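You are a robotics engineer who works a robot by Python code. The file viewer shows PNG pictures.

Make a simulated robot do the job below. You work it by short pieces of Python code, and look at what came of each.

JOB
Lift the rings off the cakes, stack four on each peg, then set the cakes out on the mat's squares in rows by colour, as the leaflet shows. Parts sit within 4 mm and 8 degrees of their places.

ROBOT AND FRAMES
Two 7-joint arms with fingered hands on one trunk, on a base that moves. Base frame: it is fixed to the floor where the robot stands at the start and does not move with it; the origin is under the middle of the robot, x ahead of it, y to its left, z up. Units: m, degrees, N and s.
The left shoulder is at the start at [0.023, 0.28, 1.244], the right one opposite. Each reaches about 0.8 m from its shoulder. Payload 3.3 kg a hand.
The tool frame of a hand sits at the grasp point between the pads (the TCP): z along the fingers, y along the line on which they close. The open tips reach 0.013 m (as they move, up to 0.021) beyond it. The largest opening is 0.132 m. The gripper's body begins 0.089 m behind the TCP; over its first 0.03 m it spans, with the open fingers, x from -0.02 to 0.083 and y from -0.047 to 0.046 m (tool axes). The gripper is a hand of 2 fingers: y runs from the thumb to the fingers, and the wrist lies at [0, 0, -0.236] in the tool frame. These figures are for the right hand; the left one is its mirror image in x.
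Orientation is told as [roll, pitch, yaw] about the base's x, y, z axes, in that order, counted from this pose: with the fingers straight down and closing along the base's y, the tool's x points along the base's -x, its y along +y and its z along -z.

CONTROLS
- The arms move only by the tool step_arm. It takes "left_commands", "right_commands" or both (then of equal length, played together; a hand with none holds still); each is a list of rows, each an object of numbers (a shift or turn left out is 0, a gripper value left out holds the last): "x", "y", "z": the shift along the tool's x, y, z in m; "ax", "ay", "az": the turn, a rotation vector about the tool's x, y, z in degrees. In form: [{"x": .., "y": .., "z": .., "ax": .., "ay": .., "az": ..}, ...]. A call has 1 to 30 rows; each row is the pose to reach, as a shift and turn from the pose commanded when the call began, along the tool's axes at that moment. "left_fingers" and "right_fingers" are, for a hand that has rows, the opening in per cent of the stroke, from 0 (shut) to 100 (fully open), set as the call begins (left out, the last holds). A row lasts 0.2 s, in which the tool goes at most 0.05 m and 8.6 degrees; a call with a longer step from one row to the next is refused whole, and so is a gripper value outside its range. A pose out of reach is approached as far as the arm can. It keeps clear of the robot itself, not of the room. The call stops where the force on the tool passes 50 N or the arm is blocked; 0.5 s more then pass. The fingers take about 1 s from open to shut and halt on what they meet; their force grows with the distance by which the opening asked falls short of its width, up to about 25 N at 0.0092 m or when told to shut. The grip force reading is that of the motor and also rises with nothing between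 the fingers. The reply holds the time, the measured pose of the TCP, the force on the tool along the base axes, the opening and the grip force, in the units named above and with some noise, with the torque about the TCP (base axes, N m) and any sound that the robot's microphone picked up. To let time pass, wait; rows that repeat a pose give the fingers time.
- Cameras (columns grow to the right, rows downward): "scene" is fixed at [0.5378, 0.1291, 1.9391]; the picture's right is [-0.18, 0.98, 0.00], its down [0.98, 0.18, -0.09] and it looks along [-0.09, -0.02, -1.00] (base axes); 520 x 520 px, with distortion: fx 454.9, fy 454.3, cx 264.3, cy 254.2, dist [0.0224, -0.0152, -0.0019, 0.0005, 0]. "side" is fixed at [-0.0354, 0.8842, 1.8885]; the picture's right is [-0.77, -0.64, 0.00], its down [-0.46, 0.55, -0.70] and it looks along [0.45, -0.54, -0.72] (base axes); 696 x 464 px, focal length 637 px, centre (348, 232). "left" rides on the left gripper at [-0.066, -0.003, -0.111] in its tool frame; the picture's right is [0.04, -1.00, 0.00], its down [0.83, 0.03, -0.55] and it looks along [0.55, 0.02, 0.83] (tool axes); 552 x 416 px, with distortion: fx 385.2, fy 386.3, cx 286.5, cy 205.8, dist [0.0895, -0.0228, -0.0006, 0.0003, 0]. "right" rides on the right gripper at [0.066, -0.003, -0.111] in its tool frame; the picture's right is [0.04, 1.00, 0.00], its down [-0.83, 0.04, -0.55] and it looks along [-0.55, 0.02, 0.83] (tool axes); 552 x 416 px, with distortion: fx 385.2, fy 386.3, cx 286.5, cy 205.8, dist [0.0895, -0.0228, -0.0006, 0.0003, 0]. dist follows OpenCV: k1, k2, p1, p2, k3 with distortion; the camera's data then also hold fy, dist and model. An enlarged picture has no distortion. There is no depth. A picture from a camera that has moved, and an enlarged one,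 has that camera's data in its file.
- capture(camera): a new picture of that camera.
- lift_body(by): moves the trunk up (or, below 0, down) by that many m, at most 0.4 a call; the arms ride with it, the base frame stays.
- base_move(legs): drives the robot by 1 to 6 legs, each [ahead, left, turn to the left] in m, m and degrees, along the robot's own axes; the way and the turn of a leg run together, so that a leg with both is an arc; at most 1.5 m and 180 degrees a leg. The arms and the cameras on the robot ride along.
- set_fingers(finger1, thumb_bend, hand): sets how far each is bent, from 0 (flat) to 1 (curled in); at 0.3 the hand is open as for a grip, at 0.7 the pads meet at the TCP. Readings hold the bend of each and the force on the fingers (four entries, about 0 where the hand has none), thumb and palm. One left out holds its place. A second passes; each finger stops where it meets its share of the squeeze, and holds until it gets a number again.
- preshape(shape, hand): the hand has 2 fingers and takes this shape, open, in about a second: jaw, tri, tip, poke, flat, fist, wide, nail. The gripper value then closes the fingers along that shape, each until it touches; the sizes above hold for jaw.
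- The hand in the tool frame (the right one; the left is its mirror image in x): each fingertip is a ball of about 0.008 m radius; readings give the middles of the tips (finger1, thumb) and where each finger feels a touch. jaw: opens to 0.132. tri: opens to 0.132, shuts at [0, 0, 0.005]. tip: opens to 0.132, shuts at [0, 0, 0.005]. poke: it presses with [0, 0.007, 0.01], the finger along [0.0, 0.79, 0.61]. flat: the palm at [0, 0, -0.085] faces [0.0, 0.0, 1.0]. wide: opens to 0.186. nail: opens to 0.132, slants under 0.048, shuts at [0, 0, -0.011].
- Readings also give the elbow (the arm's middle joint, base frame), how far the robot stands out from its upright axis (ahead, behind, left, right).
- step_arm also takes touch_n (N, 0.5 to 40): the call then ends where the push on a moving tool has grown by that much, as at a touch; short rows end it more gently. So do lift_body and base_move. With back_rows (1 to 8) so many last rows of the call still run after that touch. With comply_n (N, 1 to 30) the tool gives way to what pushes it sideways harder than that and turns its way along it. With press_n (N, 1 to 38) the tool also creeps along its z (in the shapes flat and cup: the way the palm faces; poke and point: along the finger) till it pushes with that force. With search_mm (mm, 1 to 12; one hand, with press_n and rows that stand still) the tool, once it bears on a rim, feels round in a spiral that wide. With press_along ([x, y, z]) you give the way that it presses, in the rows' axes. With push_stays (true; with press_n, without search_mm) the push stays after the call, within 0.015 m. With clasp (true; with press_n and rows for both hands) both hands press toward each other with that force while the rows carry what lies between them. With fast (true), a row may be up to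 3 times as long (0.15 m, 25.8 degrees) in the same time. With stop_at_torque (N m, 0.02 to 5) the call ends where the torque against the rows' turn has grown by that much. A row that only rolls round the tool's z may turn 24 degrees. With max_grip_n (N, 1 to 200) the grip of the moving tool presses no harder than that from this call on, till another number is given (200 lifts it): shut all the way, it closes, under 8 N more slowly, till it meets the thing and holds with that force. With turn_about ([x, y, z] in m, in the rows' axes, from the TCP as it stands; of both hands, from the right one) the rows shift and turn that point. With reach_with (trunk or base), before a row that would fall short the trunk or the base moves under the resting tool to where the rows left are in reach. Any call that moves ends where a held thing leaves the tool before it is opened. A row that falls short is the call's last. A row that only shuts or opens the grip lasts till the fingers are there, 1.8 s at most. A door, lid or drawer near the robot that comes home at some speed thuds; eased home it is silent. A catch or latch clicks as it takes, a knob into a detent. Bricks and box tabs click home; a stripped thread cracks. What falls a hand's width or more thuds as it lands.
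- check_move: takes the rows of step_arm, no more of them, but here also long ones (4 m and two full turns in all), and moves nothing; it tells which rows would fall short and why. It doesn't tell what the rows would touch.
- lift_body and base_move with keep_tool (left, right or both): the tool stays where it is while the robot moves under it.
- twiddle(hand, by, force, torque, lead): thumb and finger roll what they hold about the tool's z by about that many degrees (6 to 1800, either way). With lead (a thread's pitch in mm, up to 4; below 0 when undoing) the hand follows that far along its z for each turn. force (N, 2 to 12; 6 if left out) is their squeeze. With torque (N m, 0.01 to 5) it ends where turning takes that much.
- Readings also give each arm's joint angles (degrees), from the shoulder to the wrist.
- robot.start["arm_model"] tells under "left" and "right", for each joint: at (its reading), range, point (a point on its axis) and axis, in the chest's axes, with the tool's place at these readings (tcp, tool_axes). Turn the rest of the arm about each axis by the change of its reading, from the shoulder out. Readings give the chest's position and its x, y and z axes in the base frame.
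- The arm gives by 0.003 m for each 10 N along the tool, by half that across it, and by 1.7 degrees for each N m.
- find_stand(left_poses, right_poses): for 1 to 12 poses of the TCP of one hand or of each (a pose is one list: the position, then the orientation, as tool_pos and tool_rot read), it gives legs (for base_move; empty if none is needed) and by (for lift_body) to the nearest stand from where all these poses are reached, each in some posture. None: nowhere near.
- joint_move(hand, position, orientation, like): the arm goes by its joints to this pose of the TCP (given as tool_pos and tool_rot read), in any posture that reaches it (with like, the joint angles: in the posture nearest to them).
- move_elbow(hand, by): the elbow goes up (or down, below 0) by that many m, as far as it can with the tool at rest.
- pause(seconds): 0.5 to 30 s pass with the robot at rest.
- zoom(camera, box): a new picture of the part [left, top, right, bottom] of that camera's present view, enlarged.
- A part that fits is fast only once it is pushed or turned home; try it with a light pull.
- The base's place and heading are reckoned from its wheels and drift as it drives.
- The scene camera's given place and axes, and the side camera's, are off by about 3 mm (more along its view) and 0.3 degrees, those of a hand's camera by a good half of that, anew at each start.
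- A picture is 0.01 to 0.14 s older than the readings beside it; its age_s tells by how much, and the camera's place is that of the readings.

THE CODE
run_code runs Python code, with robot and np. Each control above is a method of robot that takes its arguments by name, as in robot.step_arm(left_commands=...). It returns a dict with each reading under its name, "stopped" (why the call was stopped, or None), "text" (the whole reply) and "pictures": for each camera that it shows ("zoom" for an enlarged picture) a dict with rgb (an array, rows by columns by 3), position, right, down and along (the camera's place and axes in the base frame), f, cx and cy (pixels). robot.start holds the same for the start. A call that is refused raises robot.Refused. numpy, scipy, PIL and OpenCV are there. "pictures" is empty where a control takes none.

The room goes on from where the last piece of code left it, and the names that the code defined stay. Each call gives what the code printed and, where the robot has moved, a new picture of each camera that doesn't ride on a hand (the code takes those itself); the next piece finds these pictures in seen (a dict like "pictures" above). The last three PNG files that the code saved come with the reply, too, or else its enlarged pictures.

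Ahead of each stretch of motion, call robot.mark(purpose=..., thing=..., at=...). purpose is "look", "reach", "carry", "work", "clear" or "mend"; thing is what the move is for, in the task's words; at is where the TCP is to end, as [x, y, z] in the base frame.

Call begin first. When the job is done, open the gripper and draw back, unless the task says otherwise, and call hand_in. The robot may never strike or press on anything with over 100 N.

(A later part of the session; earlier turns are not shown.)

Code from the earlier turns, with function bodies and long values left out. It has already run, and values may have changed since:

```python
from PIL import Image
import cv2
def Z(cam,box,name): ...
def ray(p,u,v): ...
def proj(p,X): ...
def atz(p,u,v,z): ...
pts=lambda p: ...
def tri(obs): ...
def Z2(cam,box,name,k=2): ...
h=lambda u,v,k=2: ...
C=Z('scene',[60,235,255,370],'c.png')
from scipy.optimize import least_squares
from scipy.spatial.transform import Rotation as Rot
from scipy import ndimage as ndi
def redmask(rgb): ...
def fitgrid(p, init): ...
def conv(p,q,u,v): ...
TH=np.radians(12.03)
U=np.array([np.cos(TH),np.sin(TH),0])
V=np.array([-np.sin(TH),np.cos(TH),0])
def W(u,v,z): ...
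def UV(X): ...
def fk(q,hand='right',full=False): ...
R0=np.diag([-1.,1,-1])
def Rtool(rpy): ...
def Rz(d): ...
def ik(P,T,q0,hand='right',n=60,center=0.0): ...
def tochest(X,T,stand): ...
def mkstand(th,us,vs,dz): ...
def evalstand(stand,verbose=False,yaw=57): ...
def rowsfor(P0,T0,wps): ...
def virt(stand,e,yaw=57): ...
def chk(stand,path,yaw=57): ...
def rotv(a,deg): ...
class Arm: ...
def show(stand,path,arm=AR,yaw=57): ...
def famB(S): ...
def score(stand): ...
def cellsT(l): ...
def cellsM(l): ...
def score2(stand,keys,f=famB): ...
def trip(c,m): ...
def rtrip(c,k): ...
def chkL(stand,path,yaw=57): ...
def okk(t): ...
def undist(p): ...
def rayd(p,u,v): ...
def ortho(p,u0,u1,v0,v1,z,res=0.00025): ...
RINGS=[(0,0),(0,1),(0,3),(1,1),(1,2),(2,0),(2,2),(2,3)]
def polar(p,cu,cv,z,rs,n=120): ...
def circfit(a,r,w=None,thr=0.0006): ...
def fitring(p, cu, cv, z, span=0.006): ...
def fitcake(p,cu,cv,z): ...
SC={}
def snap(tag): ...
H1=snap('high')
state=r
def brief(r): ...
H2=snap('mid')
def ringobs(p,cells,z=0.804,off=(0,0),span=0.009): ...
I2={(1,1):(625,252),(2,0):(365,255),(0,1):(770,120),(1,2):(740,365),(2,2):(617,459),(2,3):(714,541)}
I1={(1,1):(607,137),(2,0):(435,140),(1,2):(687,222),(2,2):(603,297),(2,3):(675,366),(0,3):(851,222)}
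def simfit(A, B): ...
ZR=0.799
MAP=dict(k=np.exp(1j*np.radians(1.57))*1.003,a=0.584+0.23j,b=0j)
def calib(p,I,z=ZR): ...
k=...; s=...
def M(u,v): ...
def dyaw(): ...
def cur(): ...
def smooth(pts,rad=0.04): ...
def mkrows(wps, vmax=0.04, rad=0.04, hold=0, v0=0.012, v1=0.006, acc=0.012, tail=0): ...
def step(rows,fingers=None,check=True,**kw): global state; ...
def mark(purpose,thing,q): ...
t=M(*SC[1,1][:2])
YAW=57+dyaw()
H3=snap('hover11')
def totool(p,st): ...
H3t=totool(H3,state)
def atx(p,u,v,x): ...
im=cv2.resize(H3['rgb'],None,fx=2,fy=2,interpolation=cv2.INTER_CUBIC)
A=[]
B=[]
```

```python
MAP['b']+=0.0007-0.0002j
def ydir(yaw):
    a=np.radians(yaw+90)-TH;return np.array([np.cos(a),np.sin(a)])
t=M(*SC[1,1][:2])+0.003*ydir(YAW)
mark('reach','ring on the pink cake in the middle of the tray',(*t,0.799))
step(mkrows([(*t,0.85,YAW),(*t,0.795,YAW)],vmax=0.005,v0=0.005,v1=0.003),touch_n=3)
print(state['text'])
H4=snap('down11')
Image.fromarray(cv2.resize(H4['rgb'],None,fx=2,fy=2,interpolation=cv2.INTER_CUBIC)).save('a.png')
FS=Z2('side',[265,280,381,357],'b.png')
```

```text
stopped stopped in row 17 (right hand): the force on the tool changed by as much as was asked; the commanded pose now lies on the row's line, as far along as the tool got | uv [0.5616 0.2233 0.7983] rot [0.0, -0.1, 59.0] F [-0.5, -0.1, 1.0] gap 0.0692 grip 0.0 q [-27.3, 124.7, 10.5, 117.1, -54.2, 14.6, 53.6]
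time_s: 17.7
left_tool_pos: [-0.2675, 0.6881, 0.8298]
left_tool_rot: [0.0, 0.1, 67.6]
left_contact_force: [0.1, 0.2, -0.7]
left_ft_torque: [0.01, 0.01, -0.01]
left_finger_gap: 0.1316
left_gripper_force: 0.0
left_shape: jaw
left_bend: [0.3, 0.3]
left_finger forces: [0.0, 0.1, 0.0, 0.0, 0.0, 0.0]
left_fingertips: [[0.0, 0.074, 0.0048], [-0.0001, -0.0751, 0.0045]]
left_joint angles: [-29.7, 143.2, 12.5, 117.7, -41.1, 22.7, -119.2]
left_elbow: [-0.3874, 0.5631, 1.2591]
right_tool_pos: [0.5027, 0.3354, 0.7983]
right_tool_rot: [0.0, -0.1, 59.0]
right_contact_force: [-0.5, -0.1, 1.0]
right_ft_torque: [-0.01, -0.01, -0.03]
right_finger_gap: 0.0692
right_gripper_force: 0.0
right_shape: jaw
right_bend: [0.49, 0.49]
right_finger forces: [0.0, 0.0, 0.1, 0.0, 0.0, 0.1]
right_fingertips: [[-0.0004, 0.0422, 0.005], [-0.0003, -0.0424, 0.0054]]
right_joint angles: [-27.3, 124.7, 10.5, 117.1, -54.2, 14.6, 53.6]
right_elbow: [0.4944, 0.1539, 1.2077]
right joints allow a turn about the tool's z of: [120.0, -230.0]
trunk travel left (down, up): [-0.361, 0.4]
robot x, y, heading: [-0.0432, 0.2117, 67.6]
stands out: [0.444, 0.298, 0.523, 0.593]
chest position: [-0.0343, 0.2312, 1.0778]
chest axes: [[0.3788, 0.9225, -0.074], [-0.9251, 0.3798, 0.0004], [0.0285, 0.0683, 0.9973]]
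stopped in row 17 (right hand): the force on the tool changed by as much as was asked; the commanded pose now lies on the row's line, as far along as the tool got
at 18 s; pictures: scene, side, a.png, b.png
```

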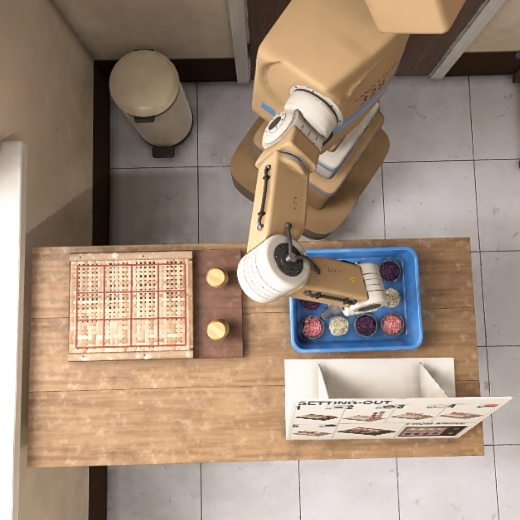

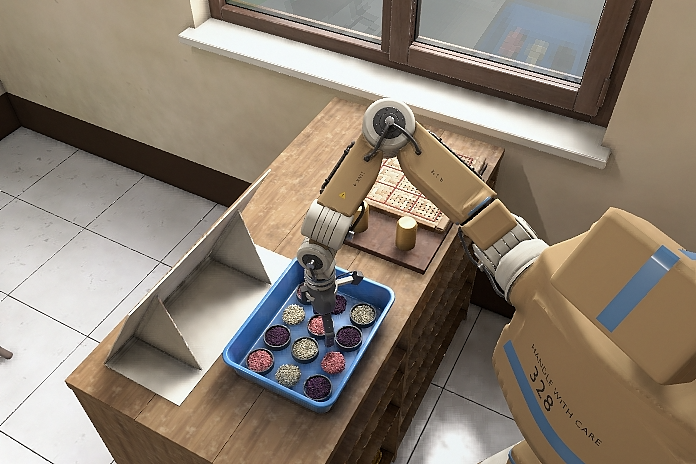

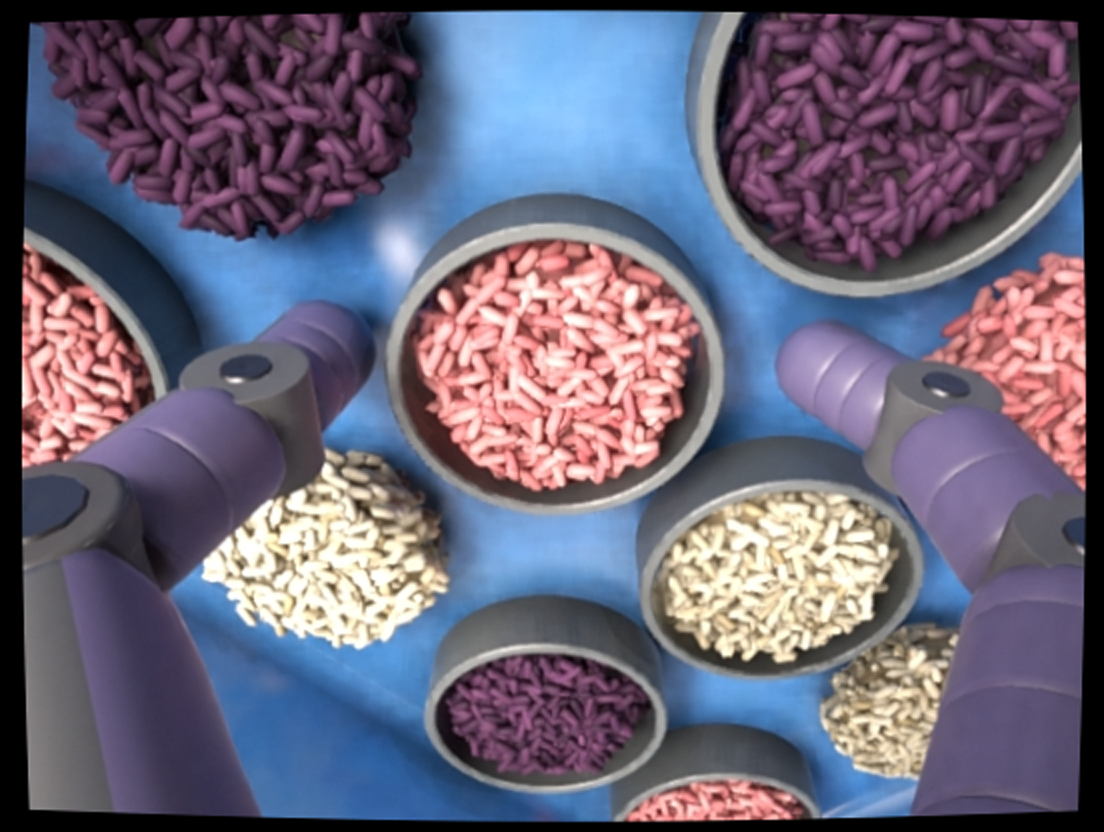

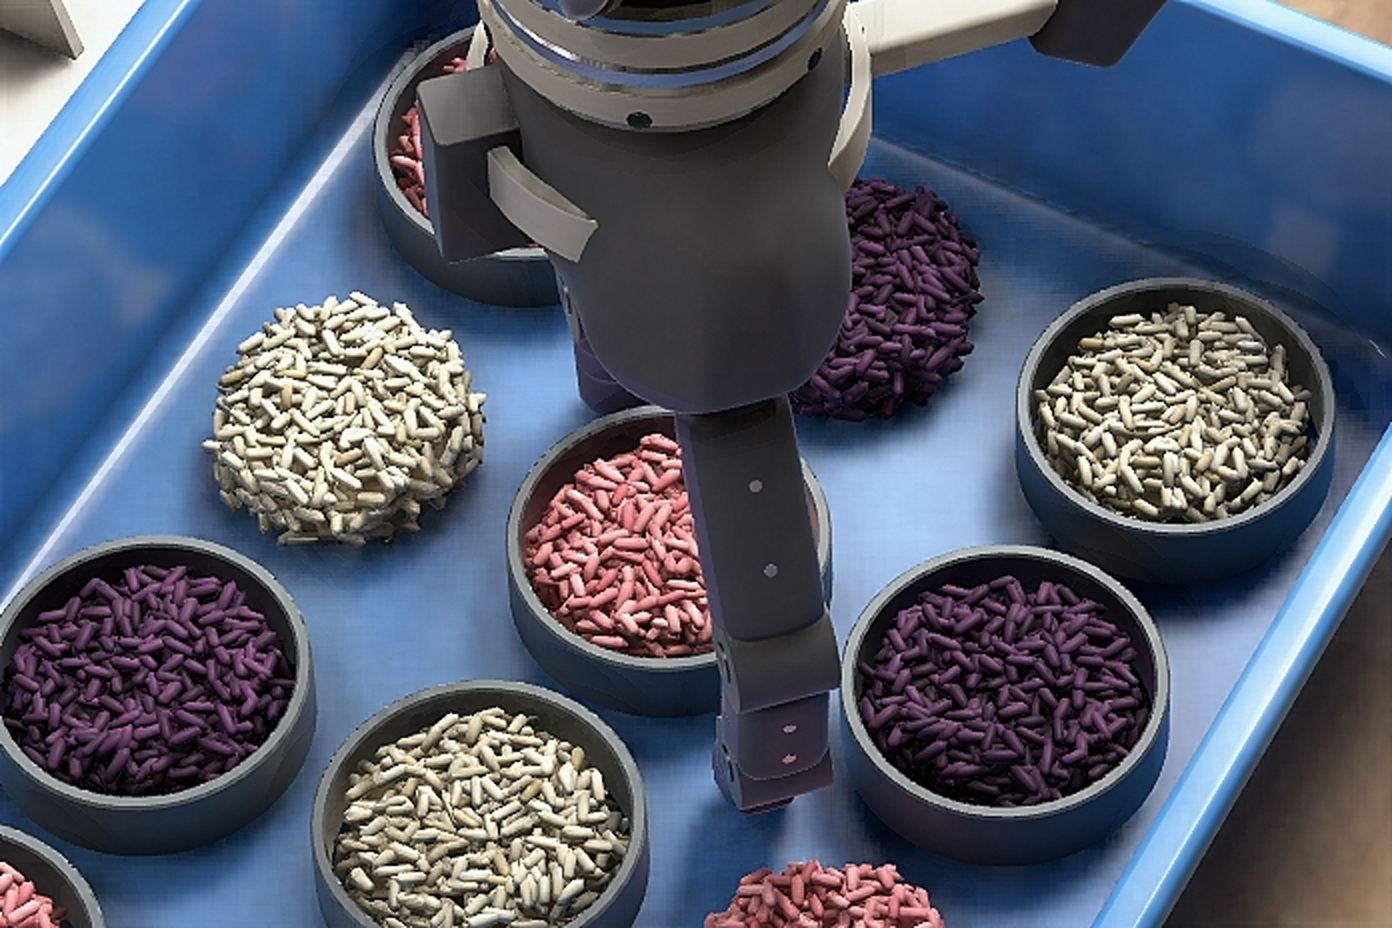

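```python
f=fitring(H4,*M(*SC[1,1][:2]),ZR,0.004);print(f,M(*SC[1,1][:2]))
t=f[:2]
mark('reach','ring on the pink cake in the middle of the tray',(*t,0.7997))
step(mkrows([(*t,0.7997,YAW)],tail=1),fingers=0,max_grip_n=5)
print(state['right_fingertips'],state['right_finger forces'],state['time_s'])
H5=snap('grip11')
def save2(p,name='a.png',k=2): Image.fromarray(cv2.resize(p['rgb'],None,fx=k,fy=k,interpolation=cv2.INTER_CUBIC)).save(name)
save2(H5)
f=fitring(H5,*t,ZR,0.004);print(f)
```

```text
[0.5642 0.2219 0.0271 1.     0.0001] [0.5636 0.2213]
stopped None | uv [0.5642 0.2226 0.7993] rot [0.0, 0.0, 58.5] F [1.1, 0.1, 0.4] gap 0.0528 grip 5.0 q [-27.3, 124.6, 10.4, 116.3, -54.3, 15.1, 53.4]
[[0.0004, 0.0348, 0.0059], [0.0001, -0.0348, 0.0052]] [1.4, 0.0, 0.0, 0.0, 1.6, 0.0] 18.6
[0.5627 0.2227 0.0269 1.     0.0001]
at 19 s; pictures: scene, side, a.png
```

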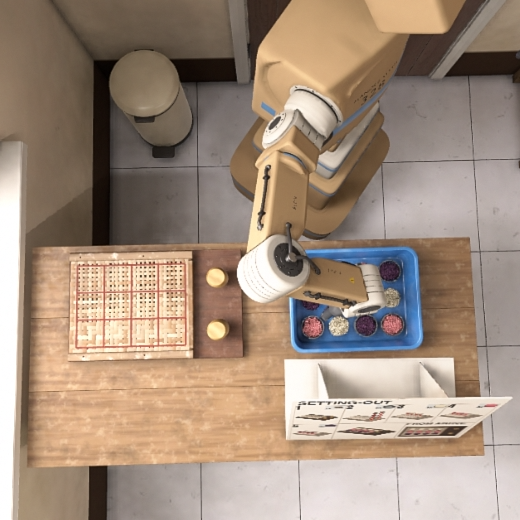

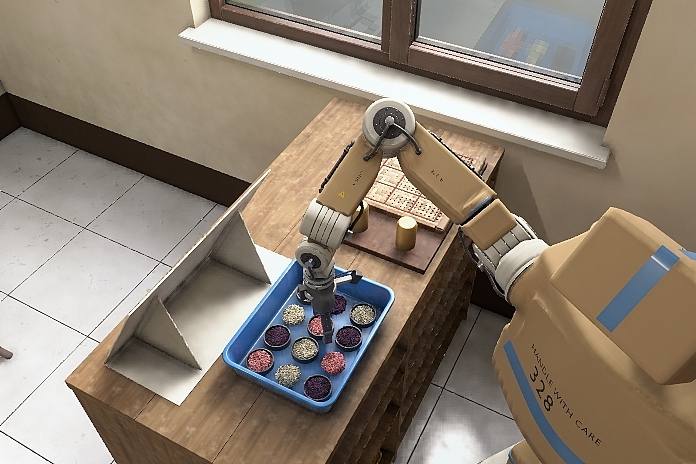

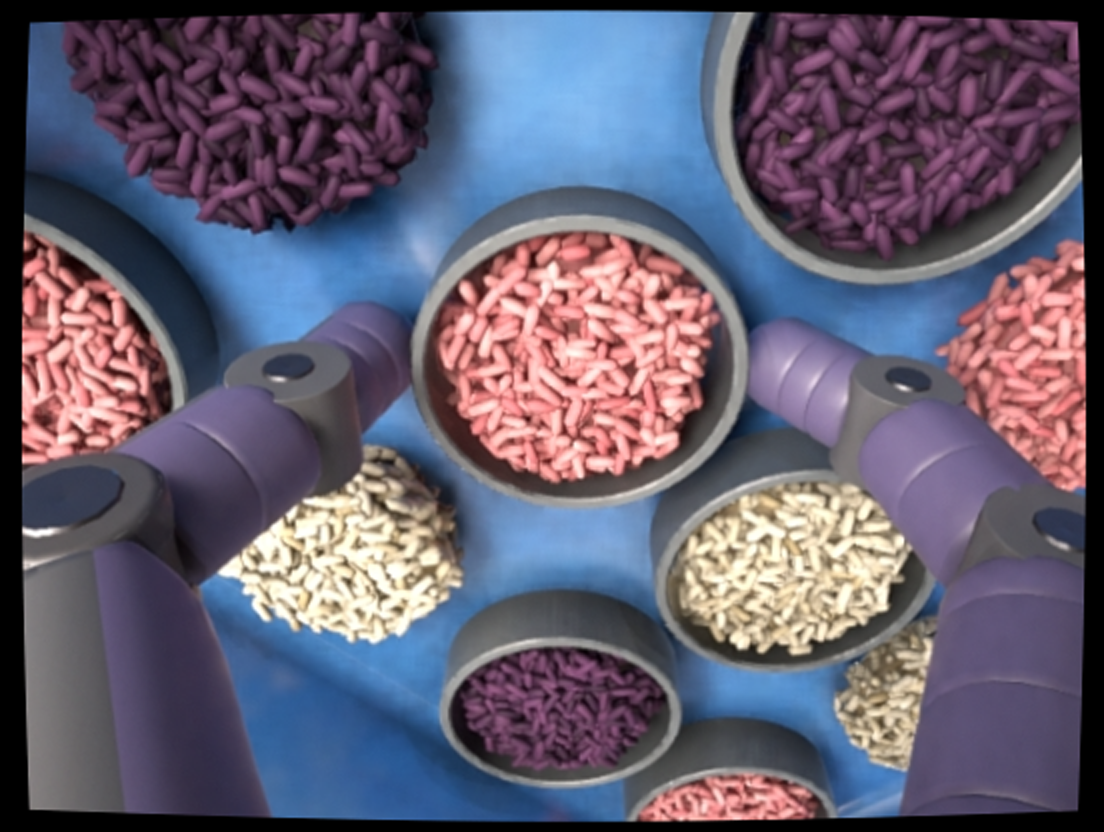

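```python
PEG=[np.array([0.5022,-0.0978]),np.array([0.6265,-0.0984])]
c,_=cur();pg=M(*PEG[1])
mark('carry','ring to the far peg',(*pg,0.81))
step(mkrows([(c[0],c[1],0.897,YAW),(*pg,0.895,YAW)],v0=0.004,acc=0.007,vmax=0.04,rad=0.035))
print(state['right_fingertips'],state['right_finger forces'],state['time_s'])
H6=snap('peg1');save2(H6)
FS=Z2('side',[305,165,421,242],'b.png')
```

```text
stopped None | uv [ 0.636  -0.074   0.8968] rot [-0.3, 0.2, 58.6] F [0.1, 0.2, 0.2] gap 0.0516 grip 5.0 q [27.8, 130.3, -54.8, 89.6, -65.3, 36.2, -10.0]
[[0.0004, 0.0337, 0.0052], [0.0001, -0.0348, 0.0052]] [4.3, 0.1, 0.1, 0.0, 4.3, 0.0] 22.0
at 22 s; pictures: scene, side, a.png, b.png
```

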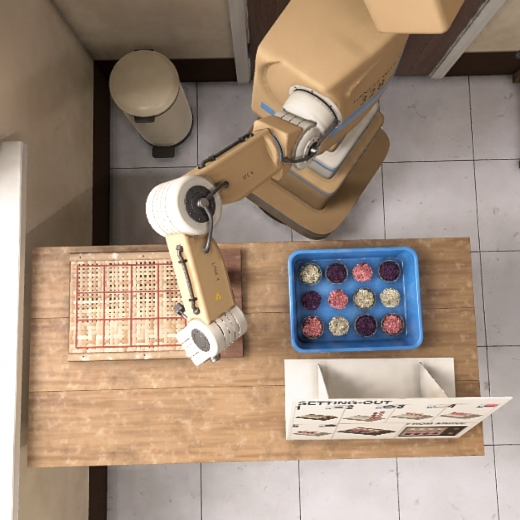

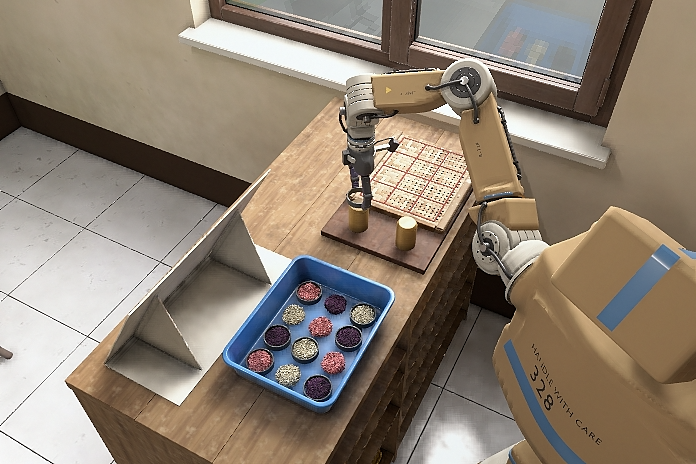

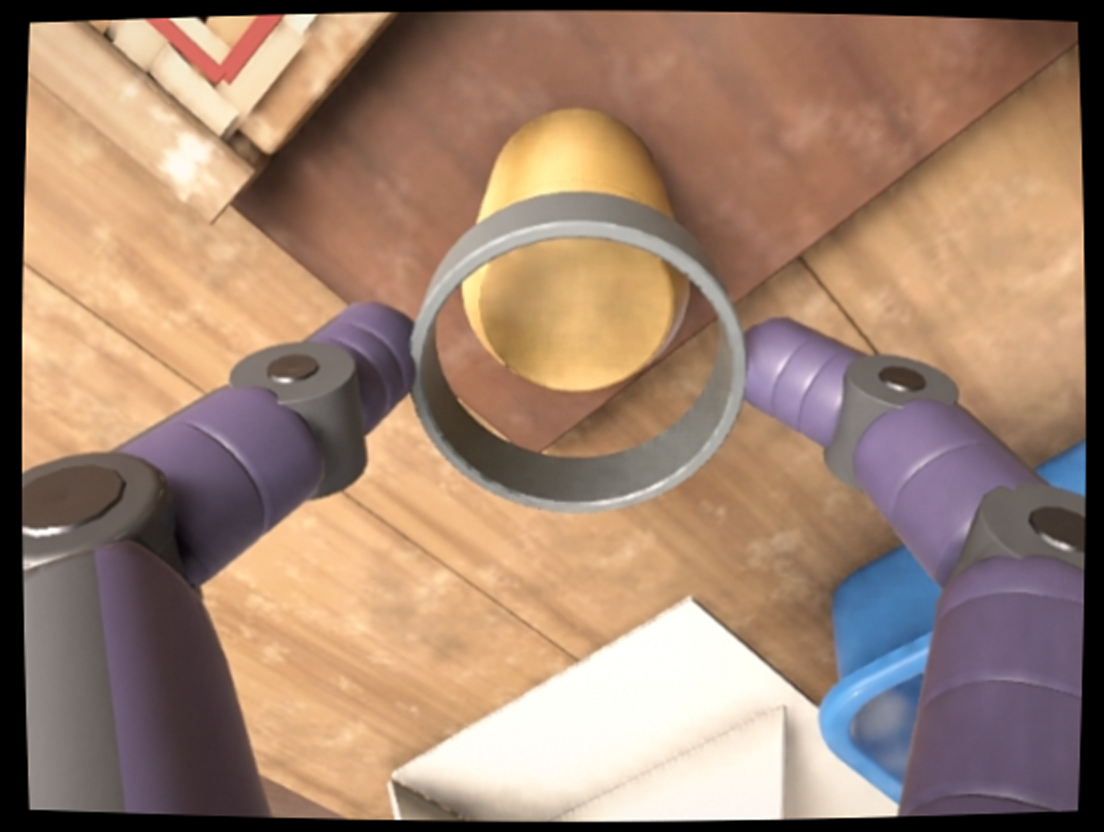

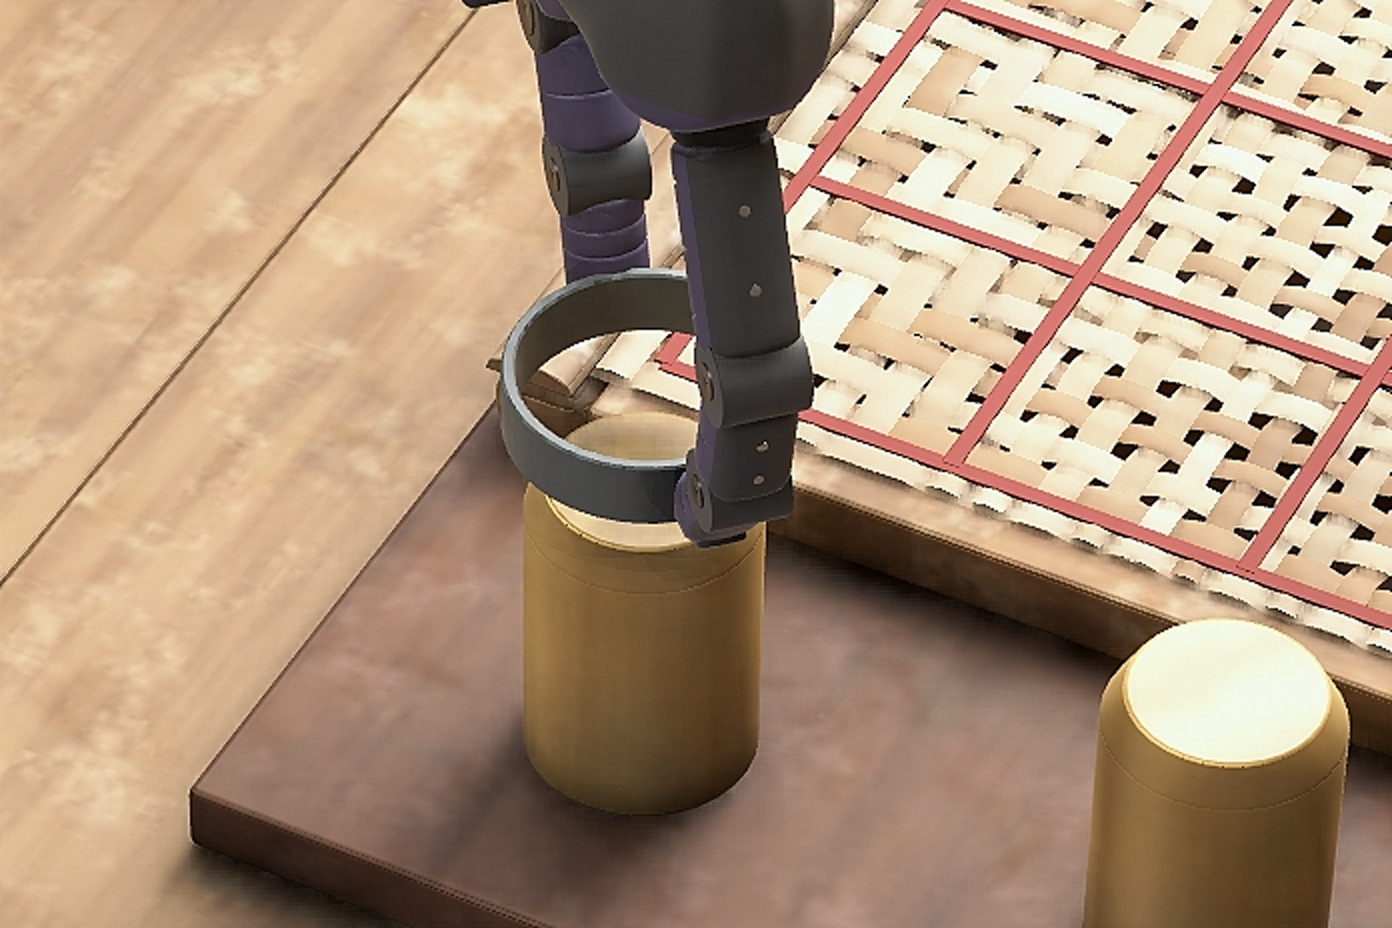

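```python
def circ(p,cu,cv,z,r,n=72):
    a=np.arange(n)*2*np.pi/n
    return proj(p,(cu+r*np.cos(a))[:,None]*U+(cv+r*np.sin(a))[:,None]*V+np.array([0,0,z]))
def overlay(p,cs,name='a.png',k=2):
    im=cv2.resize(p['rgb'],None,fx=k,fy=k,interpolation=cv2.INTER_CUBIC)
    for c in cs:
        for q in circ(p,*c): cv2.circle(im,(int(round((q[0]+.5)*k-.5)),int(round((q[1]+.5)*k-.5))),1,(0,255,0),-1)
    Image.fromarray(im).save(name)
HZ=robot.zoom(camera='right',box=[160,45,420,265])['pictures']['zoom']
c,_=cur()
fr=fitring(H6,c[0],c[1],c[2]-0.0003,0.004);print('ring',fr,fr[:2]-c[:2])
print('board corner',UV(atz(H6,*h(543,452),0.796)),M(*UV(atz(C,487,405.5,0.801))[:2]))
print('mat corner',UV(atz(H6,*h(222,75),0.814)),M(0.6635,-0.1798))
overlay(HZ,[(*pg,0.865,0.01975),(*pg,0.855,0.0236),(*pg,0.796,0.0236),(fr[0],fr[1],c[2]-0.0003,0.027)])
```

```text
ring [ 0.6345 -0.0711  0.0271  1.      0.0001] [-0.0015  0.0028]
board corner [ 0.7011 -0.0124  0.796 ] [ 0.7055 -0.0147]
mat corner [ 0.6743 -0.1515  0.814 ] [ 0.6752 -0.1534]
at 22 s; pictures: a.png
```

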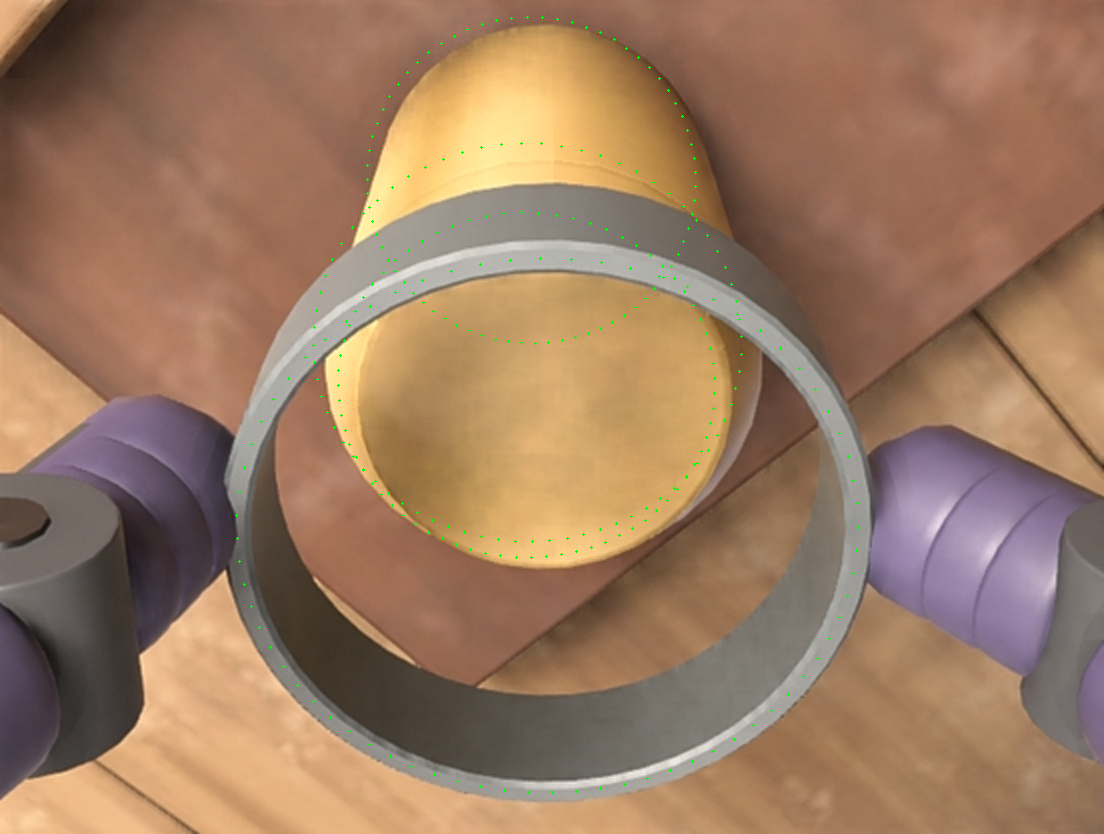

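```python
CAMP=np.array([0.066,-0.003,-0.111]);CAMR=np.array([[0.0419,0.9991,0.0],[-0.8325,0.0349,-0.553],[-0.5525,0.0232,0.8332]]).T
def toolof(p):
    T=np.stack([p['right'],p['down'],p['along']],1)@CAMR.T
    T=Rot.from_matrix(T).as_matrix()
    return p['position']-T@CAMP,T
def fitpeg(p,u,v,zt=0.866,R=0.0236,free=False):
    I=ndi.gaussian_filter(p['rgb'].astype(float),(0.7,0.7,0));r,g,b=I[...,0],I[...,1],I[...,2]
    yel=((g-b)/(g+1)>0.25)&(g/(r+1)>0.66)
    brown=(g/(r+1)<0.72)&((g-b)/(g+1)<0.22)&(r>40)
    e=yel&~ndi.binary_erosion(yel)&ndi.binary_dilation(ndi.binary_erosion(brown),iterations=4)
    y,x=np.nonzero(e);P=np.c_[x,y].astype(float)
    from scipy.spatial import ConvexHull
    def dist(t):
        z=t[2] if free else zt;Rr=t[3] if free else R
        pts=np.vstack([circ(p,t[0],t[1],z,Rr-0.0038),circ(p,t[0],t[1],z-0.010,Rr),circ(p,t[0],t[1],z-0.069,Rr)])
        E=ConvexHull(pts).equations;return (P@E[:,:2].T+E[:,2]).max(1)+0.5
    x0=[u,v,zt,R] if free else [u,v]
    P=P[abs(dist(x0))<0.035*p['f']]
    s=least_squares(dist,x0,loss='cauchy',f_scale=1.5,x_scale=1e-3,diff_step=None)
    d=dist(s.x);return s.x,len(P),(abs(d)<1.5).mean()
print(fitpeg(HZ,*pg,free=True),fitpeg(HZ,*pg),pg)
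print(UV(toolof(HZ)[0]),UV(toolof(H6)[0]),c)
x=fitpeg(HZ,*pg,free=True)[0];cz=UV(toolof(HZ)[0]);fr=fitring(HZ,cz[0],cz[1],cz[2]-0.0003,0.004);print(fr,fr[:2]-cz[:2])
overlay(HZ,[(x[0],x[1],x[2],x[3]-0.0038),(x[0],x[1],x[2]-0.01,x[3]),(x[0],x[1],x[2]-0.069,x[3])])
```

```text
(array([ 0.6361, -0.07  ,  0.8632,  0.0247]), 372, np.float64(0.782258064516129)) (array([ 0.6351, -0.0715]), 372, np.float64(0.5080645161290323)) [ 0.6359 -0.0728]
[ 0.6337 -0.0728  0.896 ] [ 0.6337 -0.0728  0.896 ] [ 0.636  -0.074   0.8968]
[ 0.6349 -0.0707  0.0273  1.      0.0001] [0.0012 0.0021]
at 22 s; pictures: a.png
```

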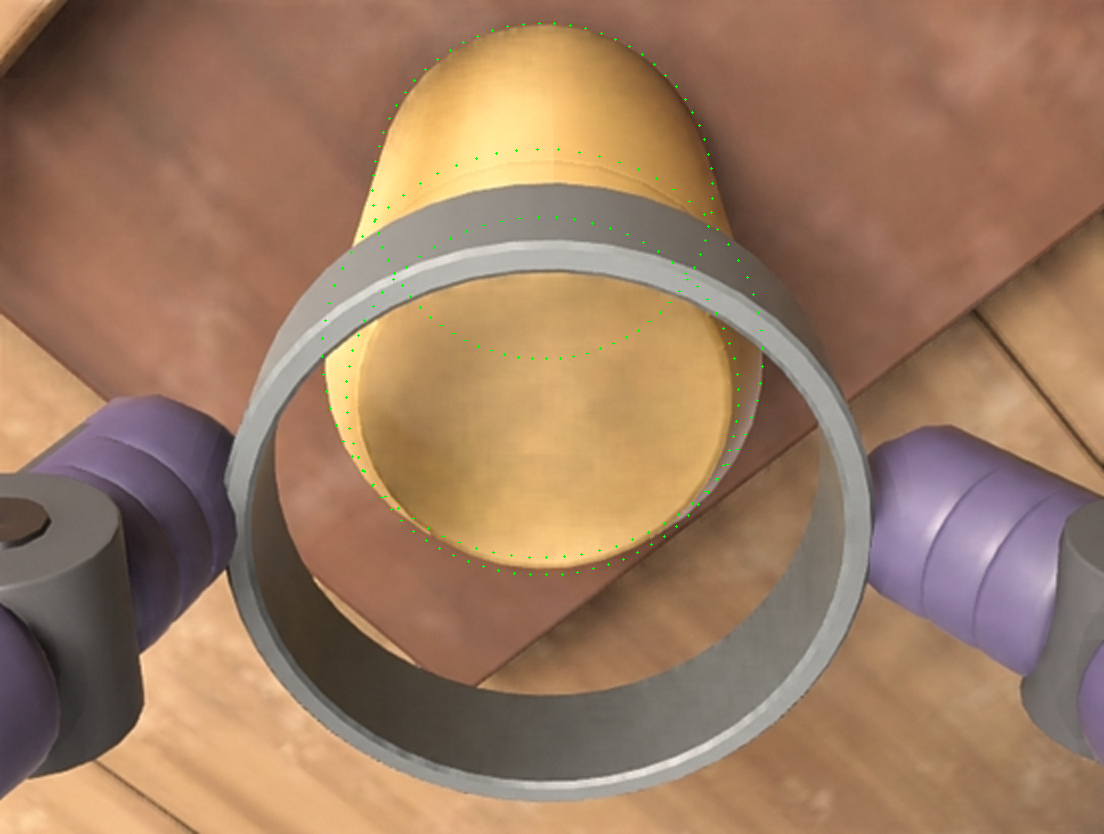

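```python
POSE=[None,None]
def upd(tag='u'):
    global HP
    HP=snap(tag);POSE[0],POSE[1]=toolof(HP);return HP
def Ttool(yaw,tilt=0): return Rtool([0,tilt,yaw])
def cur4():
    e=Rot.from_matrix(POSE[1]@R0.T).as_euler('xyz',degrees=True);return np.r_[UV(POSE[0]),e[2],e[1]]
def mkrows(wps,vmax=0.04,rad=0.04,hold=0,v0=0.012,v1=0.006,acc=0.012,tail=0):
    # wps: (u,v,z,yaw,tilt) in the arm frame
    wps=[np.r_[w,0] if len(w)==4 else np.array(w,float) for w in wps]
    pts=smooth([cur4()]+wps,rad)
    d=np.diff(pts,axis=0);seg=np.maximum(np.linalg.norm(d[:,:3],axis=1),np.linalg.norm(d[:,3:],axis=1)*min(0.04,vmax*2)/8.0)+1e-9
    s=np.r_[0,np.cumsum(seg)];L=s[-1]
    for n in range(1,31-hold-tail):
        v=np.minimum(np.minimum(v0+acc*np.arange(n),v1+acc*np.arange(n)[::-1]),vmax)
        if v.sum()>=L:break
    ss=np.cumsum(v)/v.sum()*L
    Q=np.stack([np.interp(ss,s,pts[:,i]) for i in range(5)],1)
    rows=rowsfor(POSE[0],POSE[1],[(W(*q[:3]),Ttool(q[3],q[4])) for q in Q])
    return [dict(x=0.,y=0.,z=0.)]*hold+rows+[rows[-1]]*tail
def step(rows,fingers=None,check=True,**kw):
    global state
    if check:
        t=robot.check_move(right_commands=rows)['text']
        if not t.startswith('every'): raise RuntimeError(t)
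    if fingers is not None: kw['right_fingers']=float(fingers)
    r=state=robot.step_arm(right_commands=rows,**kw);upd()
    print('t',r['time_s'],'stop:',(r['stopped'] or '-')[:70],'| cam',cur4().round(4),'read',UV(np.array(r['right_tool_pos'])),'F',r['right_contact_force'],'gap',r['right_finger_gap'],'ff',r['right_finger forces'][0],r['right_finger forces'][4],'tipsy',r['right_fingertips'][0][1],r['right_fingertips'][1][1],'q',np.round(r['right_joint angles']).astype(int))
    for k in r:
        if 'sound' in k or 'heard' in k or 'mic' in k: print(k,r[k])
    return r
upd();c=cur4();print(c)
PEGA={1:np.array([0.6356,-0.0708])}
t=c[:2]+PEGA[1]-[0.6346,-0.0710]
mark('carry','ring down the far peg',(*t,0.81))
step(mkrows([(*t,0.885,YAW),(*t,0.805,YAW)],vmax=0.005,v0=0.005,v1=0.003,rad=0.005),touch_n=3)
save2(HP);FS=Z2('side',[305,175,421,252],'b.png')
```

```text
[ 0.6337 -0.0728  0.896  58.3818  0.1477]
t 26.3 stop: stopped in row 19 (right hand): the force on the tool changed by as mu | cam [ 0.6363 -0.073   0.81   58.354   0.2941] read [ 0.6372 -0.074   0.8116] F [-0.2, -0.1, 0.0] gap 0.0518 ff 4.4 4.2 tipsy 0.0337 -0.0338 q [ 34 121 -65  92 -58  26  -6]
at 26 s; pictures: scene, side, a.png, b.png
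```

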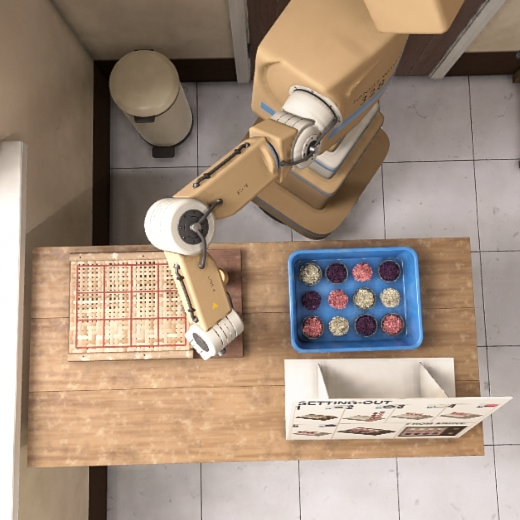

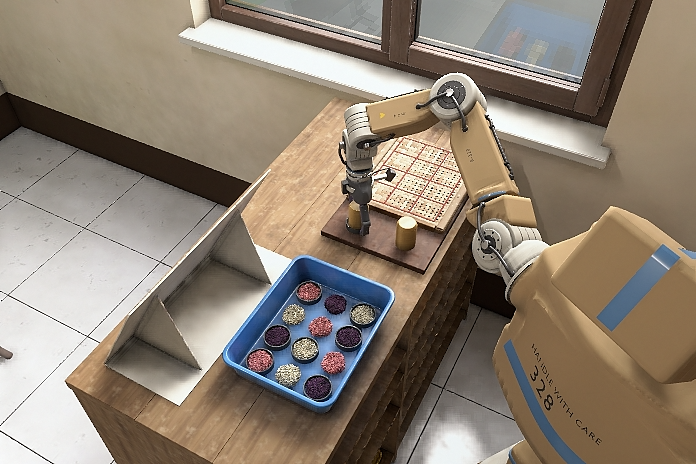

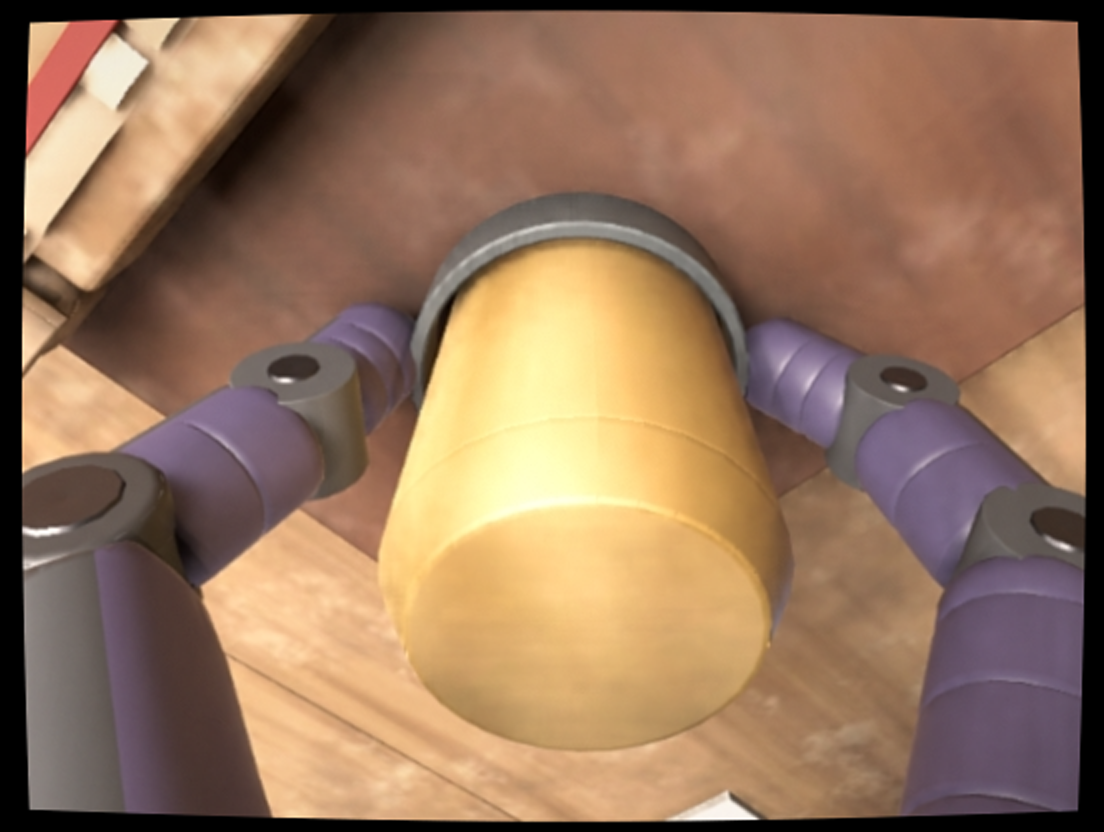

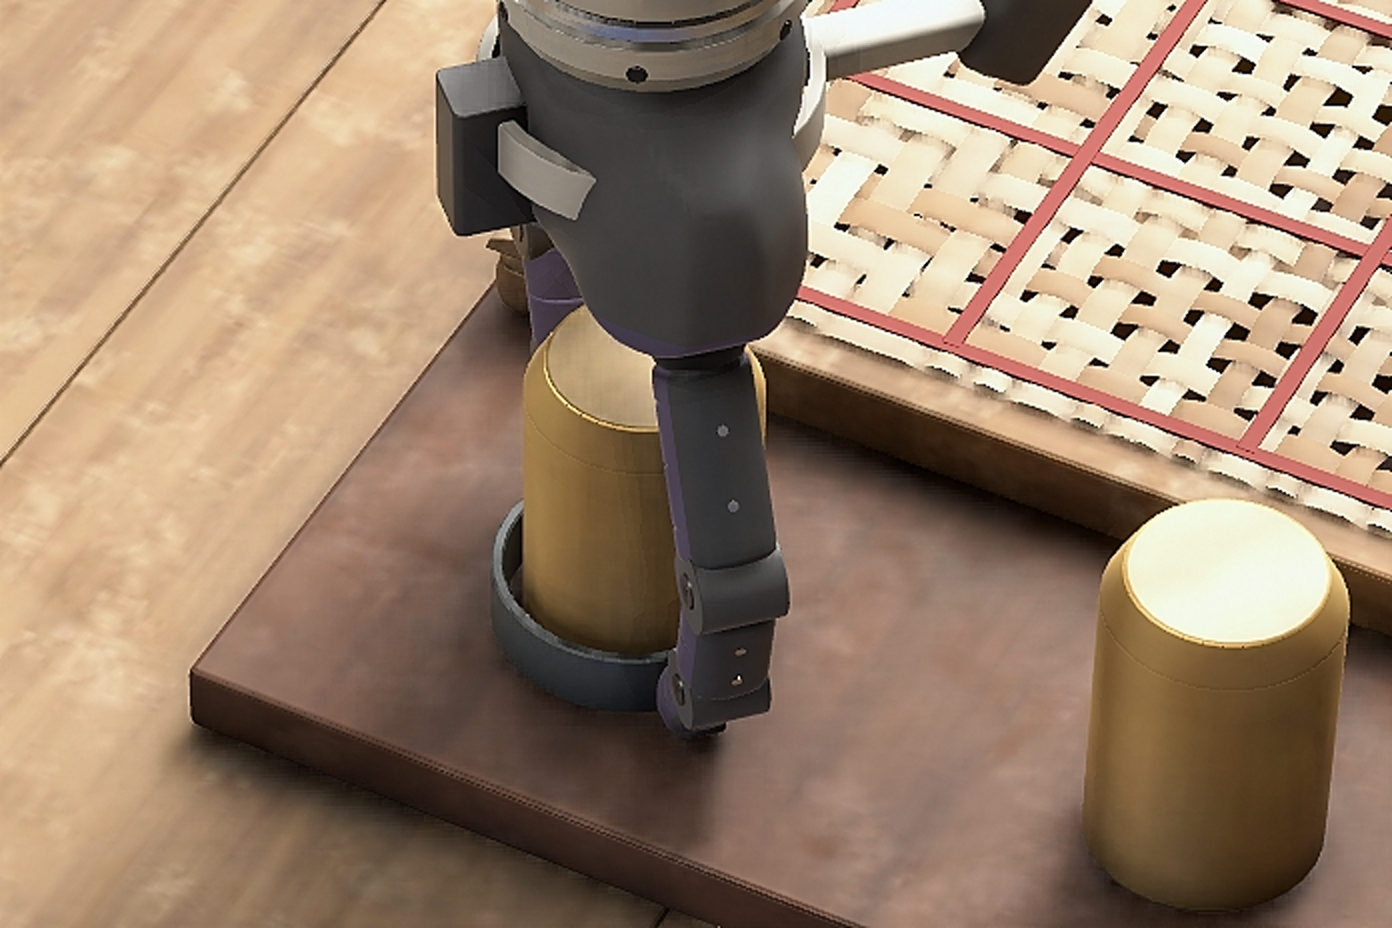

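```python
ZF=0.785
def fingerpts(t):
    P=[]
    a=np.arange(12)*np.pi/6
    for sg,dd in((1,0.0125),(-1,0.006)):
        J=[(t,0.005,0.008,0.004),(t+dd,-0.015,0.0087,0.009),(min(0.0585,0.055+(t-0.0345)*0.45),-0.047,0.0097,0.010),(0.035,-0.095,0.0097,0.010)]
        for i in range(3):
            for s in np.linspace(0,1,7):
                y,z,r,w=np.array(J[i])*(1-s)+np.array(J[i+1])*s
                if i==0: w=min(0.009,0.006+0.012*s)
                for x in(-w,0,w): P+= [(x,sg*(y+r*np.cos(b)),z+r*np.sin(b)) for b in a]
                if i==0: P+=[(0.009,sg*y,z),(-0.009,sg*y,z)]
    return np.array(P)
TC=np.array([0.562,0.2296]);TYAW=np.radians(0.6)
def tcpfor(cu,cv,zc,yaw,tilt):
    # TCP so that the tips' middle is at (cu,cv,zc)
    T=Ttool(yaw,tilt);return UV(W(cu,cv,zc)-0.0052*T[:,2])
def clear(cell,yaw,tilt,t,present,pos):
    T=Ttool(yaw,tilt);P0=W(*tcpfor(*pos[cell][:2],ZF+0.0095,yaw,tilt))
    X=FP[t]@T.T+P0;u=X@U;v=X@V;hh=X[:,2]-ZF
    du,dv=u-TC[0],v-TC[1];a=du*np.cos(TYAW)+dv*np.sin(TYAW);b=-du*np.sin(TYAW)+dv*np.cos(TYAW)
    fl=0.040+0.0083*hh/0.058-np.where(hh<0.008,0.008-np.sqrt(np.clip(0.008**2-(0.008-np.clip(hh,0,1))**2,0,1)),0)
    rc=0.018;qa=abs(a)-(0.0657+fl-rc);qb=abs(b)-(0.0986+fl-rc)
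    sd=-(np.hypot(np.maximum(qa,0),np.maximum(qb,0))+np.minimum(np.maximum(qa,qb),0)-rc)
    wall=np.where(hh>0.060,np.hypot(np.maximum(sd,0),hh-0.060),sd).min();nb=1
    for c,R in present.items():
        if c==cell:continue
        d=np.hypot(u-pos[c][0],v-pos[c][1])-R;nb=min(nb,np.where(hh>0.0145,np.hypot(np.maximum(d,0),hh-0.0145),d).min())
    return wall,nb
FP={t:fingerpts(t) for t in(0.041,0.038)}
present={c:(0.0283 if c in RINGS and c!=(1,1) else 0.025) for c in SC}
def options(cell,t,present,pos,tilts=(0,10,15,20,25),yaws=range(-63,200,5)):
    for tl in tilts:
        o=[]
        for sg in ((1,-1) if tl else (1,)):
            w=np.array([clear(cell,y,sg*tl,t,present,pos) for y in yaws]);m=np.minimum(w[:,0],w[:,1])
            for i in range(len(m)):
                if m[i]>0.0005 and m[i]>=m[max(i-1,0)] and m[i]>=m[min(i+1,len(m)-1)]: o.append(f'{yaws[i]}/{sg*tl}:w{w[i,0]*1e3:.1f},n{w[i,1]*1e3:.1f}')
        print('  ',tl,o)
for cell in RINGS:
    if cell==(1,1):continue
    print(cell);options(cell,0.041,present,SC)
```

```text
(0, 0)
   0 []
   10 []
   15 []
   20 []
   25 []
(0, 1)
   0 ['-23/0:w1.4,n1.1', '157/0:w0.7,n0.9']
   10 ['-28/10:w3.0,n4.4', '47/10:w4.3,n0.7']
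   15 ['-28/15:w3.4,n3.7', '52/15:w1.6,n4.8', '152/-15:w0.7,n3.7']
   20 ['-28/20:w3.8,n2.8', '52/20:w2.9,n5.0', '152/-20:w1.9,n3.0']
   25 ['-28/25:w4.2,n2.0', '52/25:w3.7,n4.1', '152/-25:w2.9,n2.1']
(0, 3)
   0 []
   10 []
   15 []
   20 []
   25 []
(1, 2)
   0 ['-33/0:w59.0,n8.6', '57/0:w59.4,n9.5', '147/0:w59.1,n8.6']
   10 ['-28/10:w55.6,n7.7', '57/10:w52.8,n8.5', '147/10:w52.8,n8.7', '-33/-10:w52.8,n8.6', '57/-10:w53.5,n9.4', '152/-10:w55.6,n7.6']
   15 ['-28/15:w52.1,n6.8', '57/15:w49.6,n7.8', '147/15:w49.5,n8.8', '-33/-15:w49.5,n8.6', '57/-15:w50.2,n9.1', '152/-15:w52.1,n6.9']
   20 ['-28/20:w48.7,n5.9', '57/20:w46.4,n6.9', '147/20:w46.4,n8.9', '-33/-20:w46.4,n8.6', '57/-20:w47.0,n8.8', '152/-20:w48.7,n6.0']
   25 ['-28/25:w45.3,n5.0', '57/25:w43.3,n5.9', '147/25:w43.3,n7.9', '-33/-25:w43.3,n7.8', '57/-25:w43.9,n7.9', '152/-25:w45.3,n5.0']
(2, 0)
   0 []
   10 []
   15 []
   20 []
   25 []
(2, 2)
   0 ['-23/0:w0.5,n0.9', '157/0:w1.2,n1.0']
   10 ['152/10:w2.8,n4.3', '52/-10:w3.5,n4.4']
   15 ['152/15:w3.2,n3.7', '52/-15:w3.9,n4.6']
   20 ['152/20:w3.7,n2.8', '-28/-20:w1.7,n2.9', '52/-20:w4.4,n4.8']
   25 ['152/25:w4.0,n1.9', '-28/-25:w2.7,n2.0', '52/-25:w4.7,n4.2']
(2, 3)
   0 []
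   10 []
   15 []
   20 []
   25 []
at 26 s; pictures: none, as the robot has not moved
```

```python
for t in (0.0395,0.0365,0.0345,0.031):FP[t]=fingerpts(t)
for cell,yw,sg in [((0,0),57,1),((2,3),57,-1),((0,3),-33,1),((0,3),147,-1),((2,0),147,1),((2,0),-33,-1)]:
    print(cell,yw)
    for t in (0.041,0.0395,0.0345):
        o=[]
        for tl in (15,20,25,30,35):
            w=np.array([clear(cell,yw+d,sg*tl,t,present,SC) for d in range(-8,9,2)]);i=w.min(1).argmax()
            o.append(f'{yw-8+2*i}/{sg*tl}:w{w[i,0]*1e3:.1f},n{w[i,1]*1e3:.1f}')
        print('  ',t,o)
Image.fromarray(ortho(H3,0.50,0.70,0.08,0.30,0.785,0.00025)).save('a.png')
FS=Z2('side',[285,262,401,339],'b.png')
```

```text
(0, 0) 57
   0.041 ['55/15:w-0.7,n5.2', '55/20:w0.1,n4.3', '55/25:w0.6,n3.6', '57/30:w1.2,n3.9', '57/35:w1.7,n2.7']
   0.0395 ['55/15:w0.3,n5.2', '55/20:w1.2,n4.4', '55/25:w1.7,n3.5', '57/30:w2.2,n3.8', '57/35:w2.7,n2.6']
   0.0345 ['55/15:w3.3,n5.2', '55/20:w4.9,n4.3', '57/25:w4.8,n4.9', '59/30:w4.6,n5.3', '59/35:w5.2,n4.1']
(2, 3) 57
   0.041 ['61/-15:w-0.9,n7.5', '59/-20:w-0.0,n7.4', '59/-25:w0.9,n6.3', '59/-30:w1.2,n5.1', '59/-35:w1.5,n3.9']
   0.0395 ['61/-15:w0.2,n7.6', '59/-20:w1.0,n7.3', '59/-25:w2.0,n6.4', '59/-30:w2.3,n5.1', '59/-35:w2.6,n4.0']
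   0.0345 ['59/-15:w3.3,n8.3', '59/-20:w4.4,n7.4', '59/-25:w5.6,n6.3', '59/-30:w5.9,n5.1', '59/-35:w6.2,n3.9']
(0, 3) -33
   0.041 ['-35/15:w-0.8,n9.0', '-35/20:w-0.4,n8.1', '-33/25:w0.4,n8.5', '-33/30:w1.3,n7.3', '-33/35:w1.6,n5.9']
   0.0395 ['-35/15:w0.3,n9.0', '-35/20:w0.7,n8.1', '-33/25:w1.5,n8.5', '-33/30:w2.4,n7.3', '-33/35:w2.7,n5.8']
   0.0345 ['-35/15:w2.7,n8.9', '-35/20:w4.4,n8.1', '-33/25:w5.0,n8.5', '-33/30:w5.9,n7.2', '-33/35:w6.3,n5.7']
(0, 3) 147
   0.041 ['151/-15:w-0.6,n8.3', '151/-20:w-0.1,n7.5', '151/-25:w0.3,n6.3', '149/-30:w1.1,n6.7', '149/-35:w1.7,n5.3']
   0.0395 ['151/-15:w0.4,n8.4', '151/-20:w1.0,n7.4', '151/-25:w1.5,n6.3', '149/-30:w2.2,n6.7', '149/-35:w2.7,n5.4']
   0.0345 ['151/-15:w2.8,n8.3', '151/-20:w4.8,n7.4', '151/-25:w5.2,n6.4', '149/-30:w5.6,n6.6', '149/-35:w6.1,n5.1']
(2, 0) 147
   0.041 ['145/15:w-0.7,n8.3', '145/20:w0.0,n7.4', '145/25:w0.5,n6.3', '147/30:w1.1,n6.6', '147/35:w1.7,n5.3']
   0.0395 ['145/15:w0.3,n8.4', '145/20:w1.1,n7.4', '145/25:w1.6,n6.3', '147/30:w2.2,n6.6', '147/35:w2.7,n5.3']
   0.0345 ['145/15:w3.1,n8.3', '145/20:w4.8,n7.4', '145/25:w5.3,n6.4', '147/30:w5.7,n6.6', '147/35:w6.2,n5.1']
(2, 0) -33
   0.041 ['-29/-15:w-0.7,n7.6', '-29/-20:w-0.3,n6.7', '-31/-25:w0.7,n7.2', '-31/-30:w1.4,n6.0', '-31/-35:w1.7,n4.7']
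   0.0395 ['-29/-15:w0.4,n7.7', '-29/-20:w0.8,n6.7', '-31/-25:w1.8,n7.1', '-31/-30:w2.5,n6.0', '-31/-35:w2.8,n4.8']
   0.0345 ['-31/-15:w2.9,n9.2', '-29/-20:w4.5,n6.7', '-31/-25:w5.2,n7.3', '-31/-30:w6.1,n5.9', '-33/-35:w5.6,n5.2']
at 26 s; pictures: a.png, b.png
```

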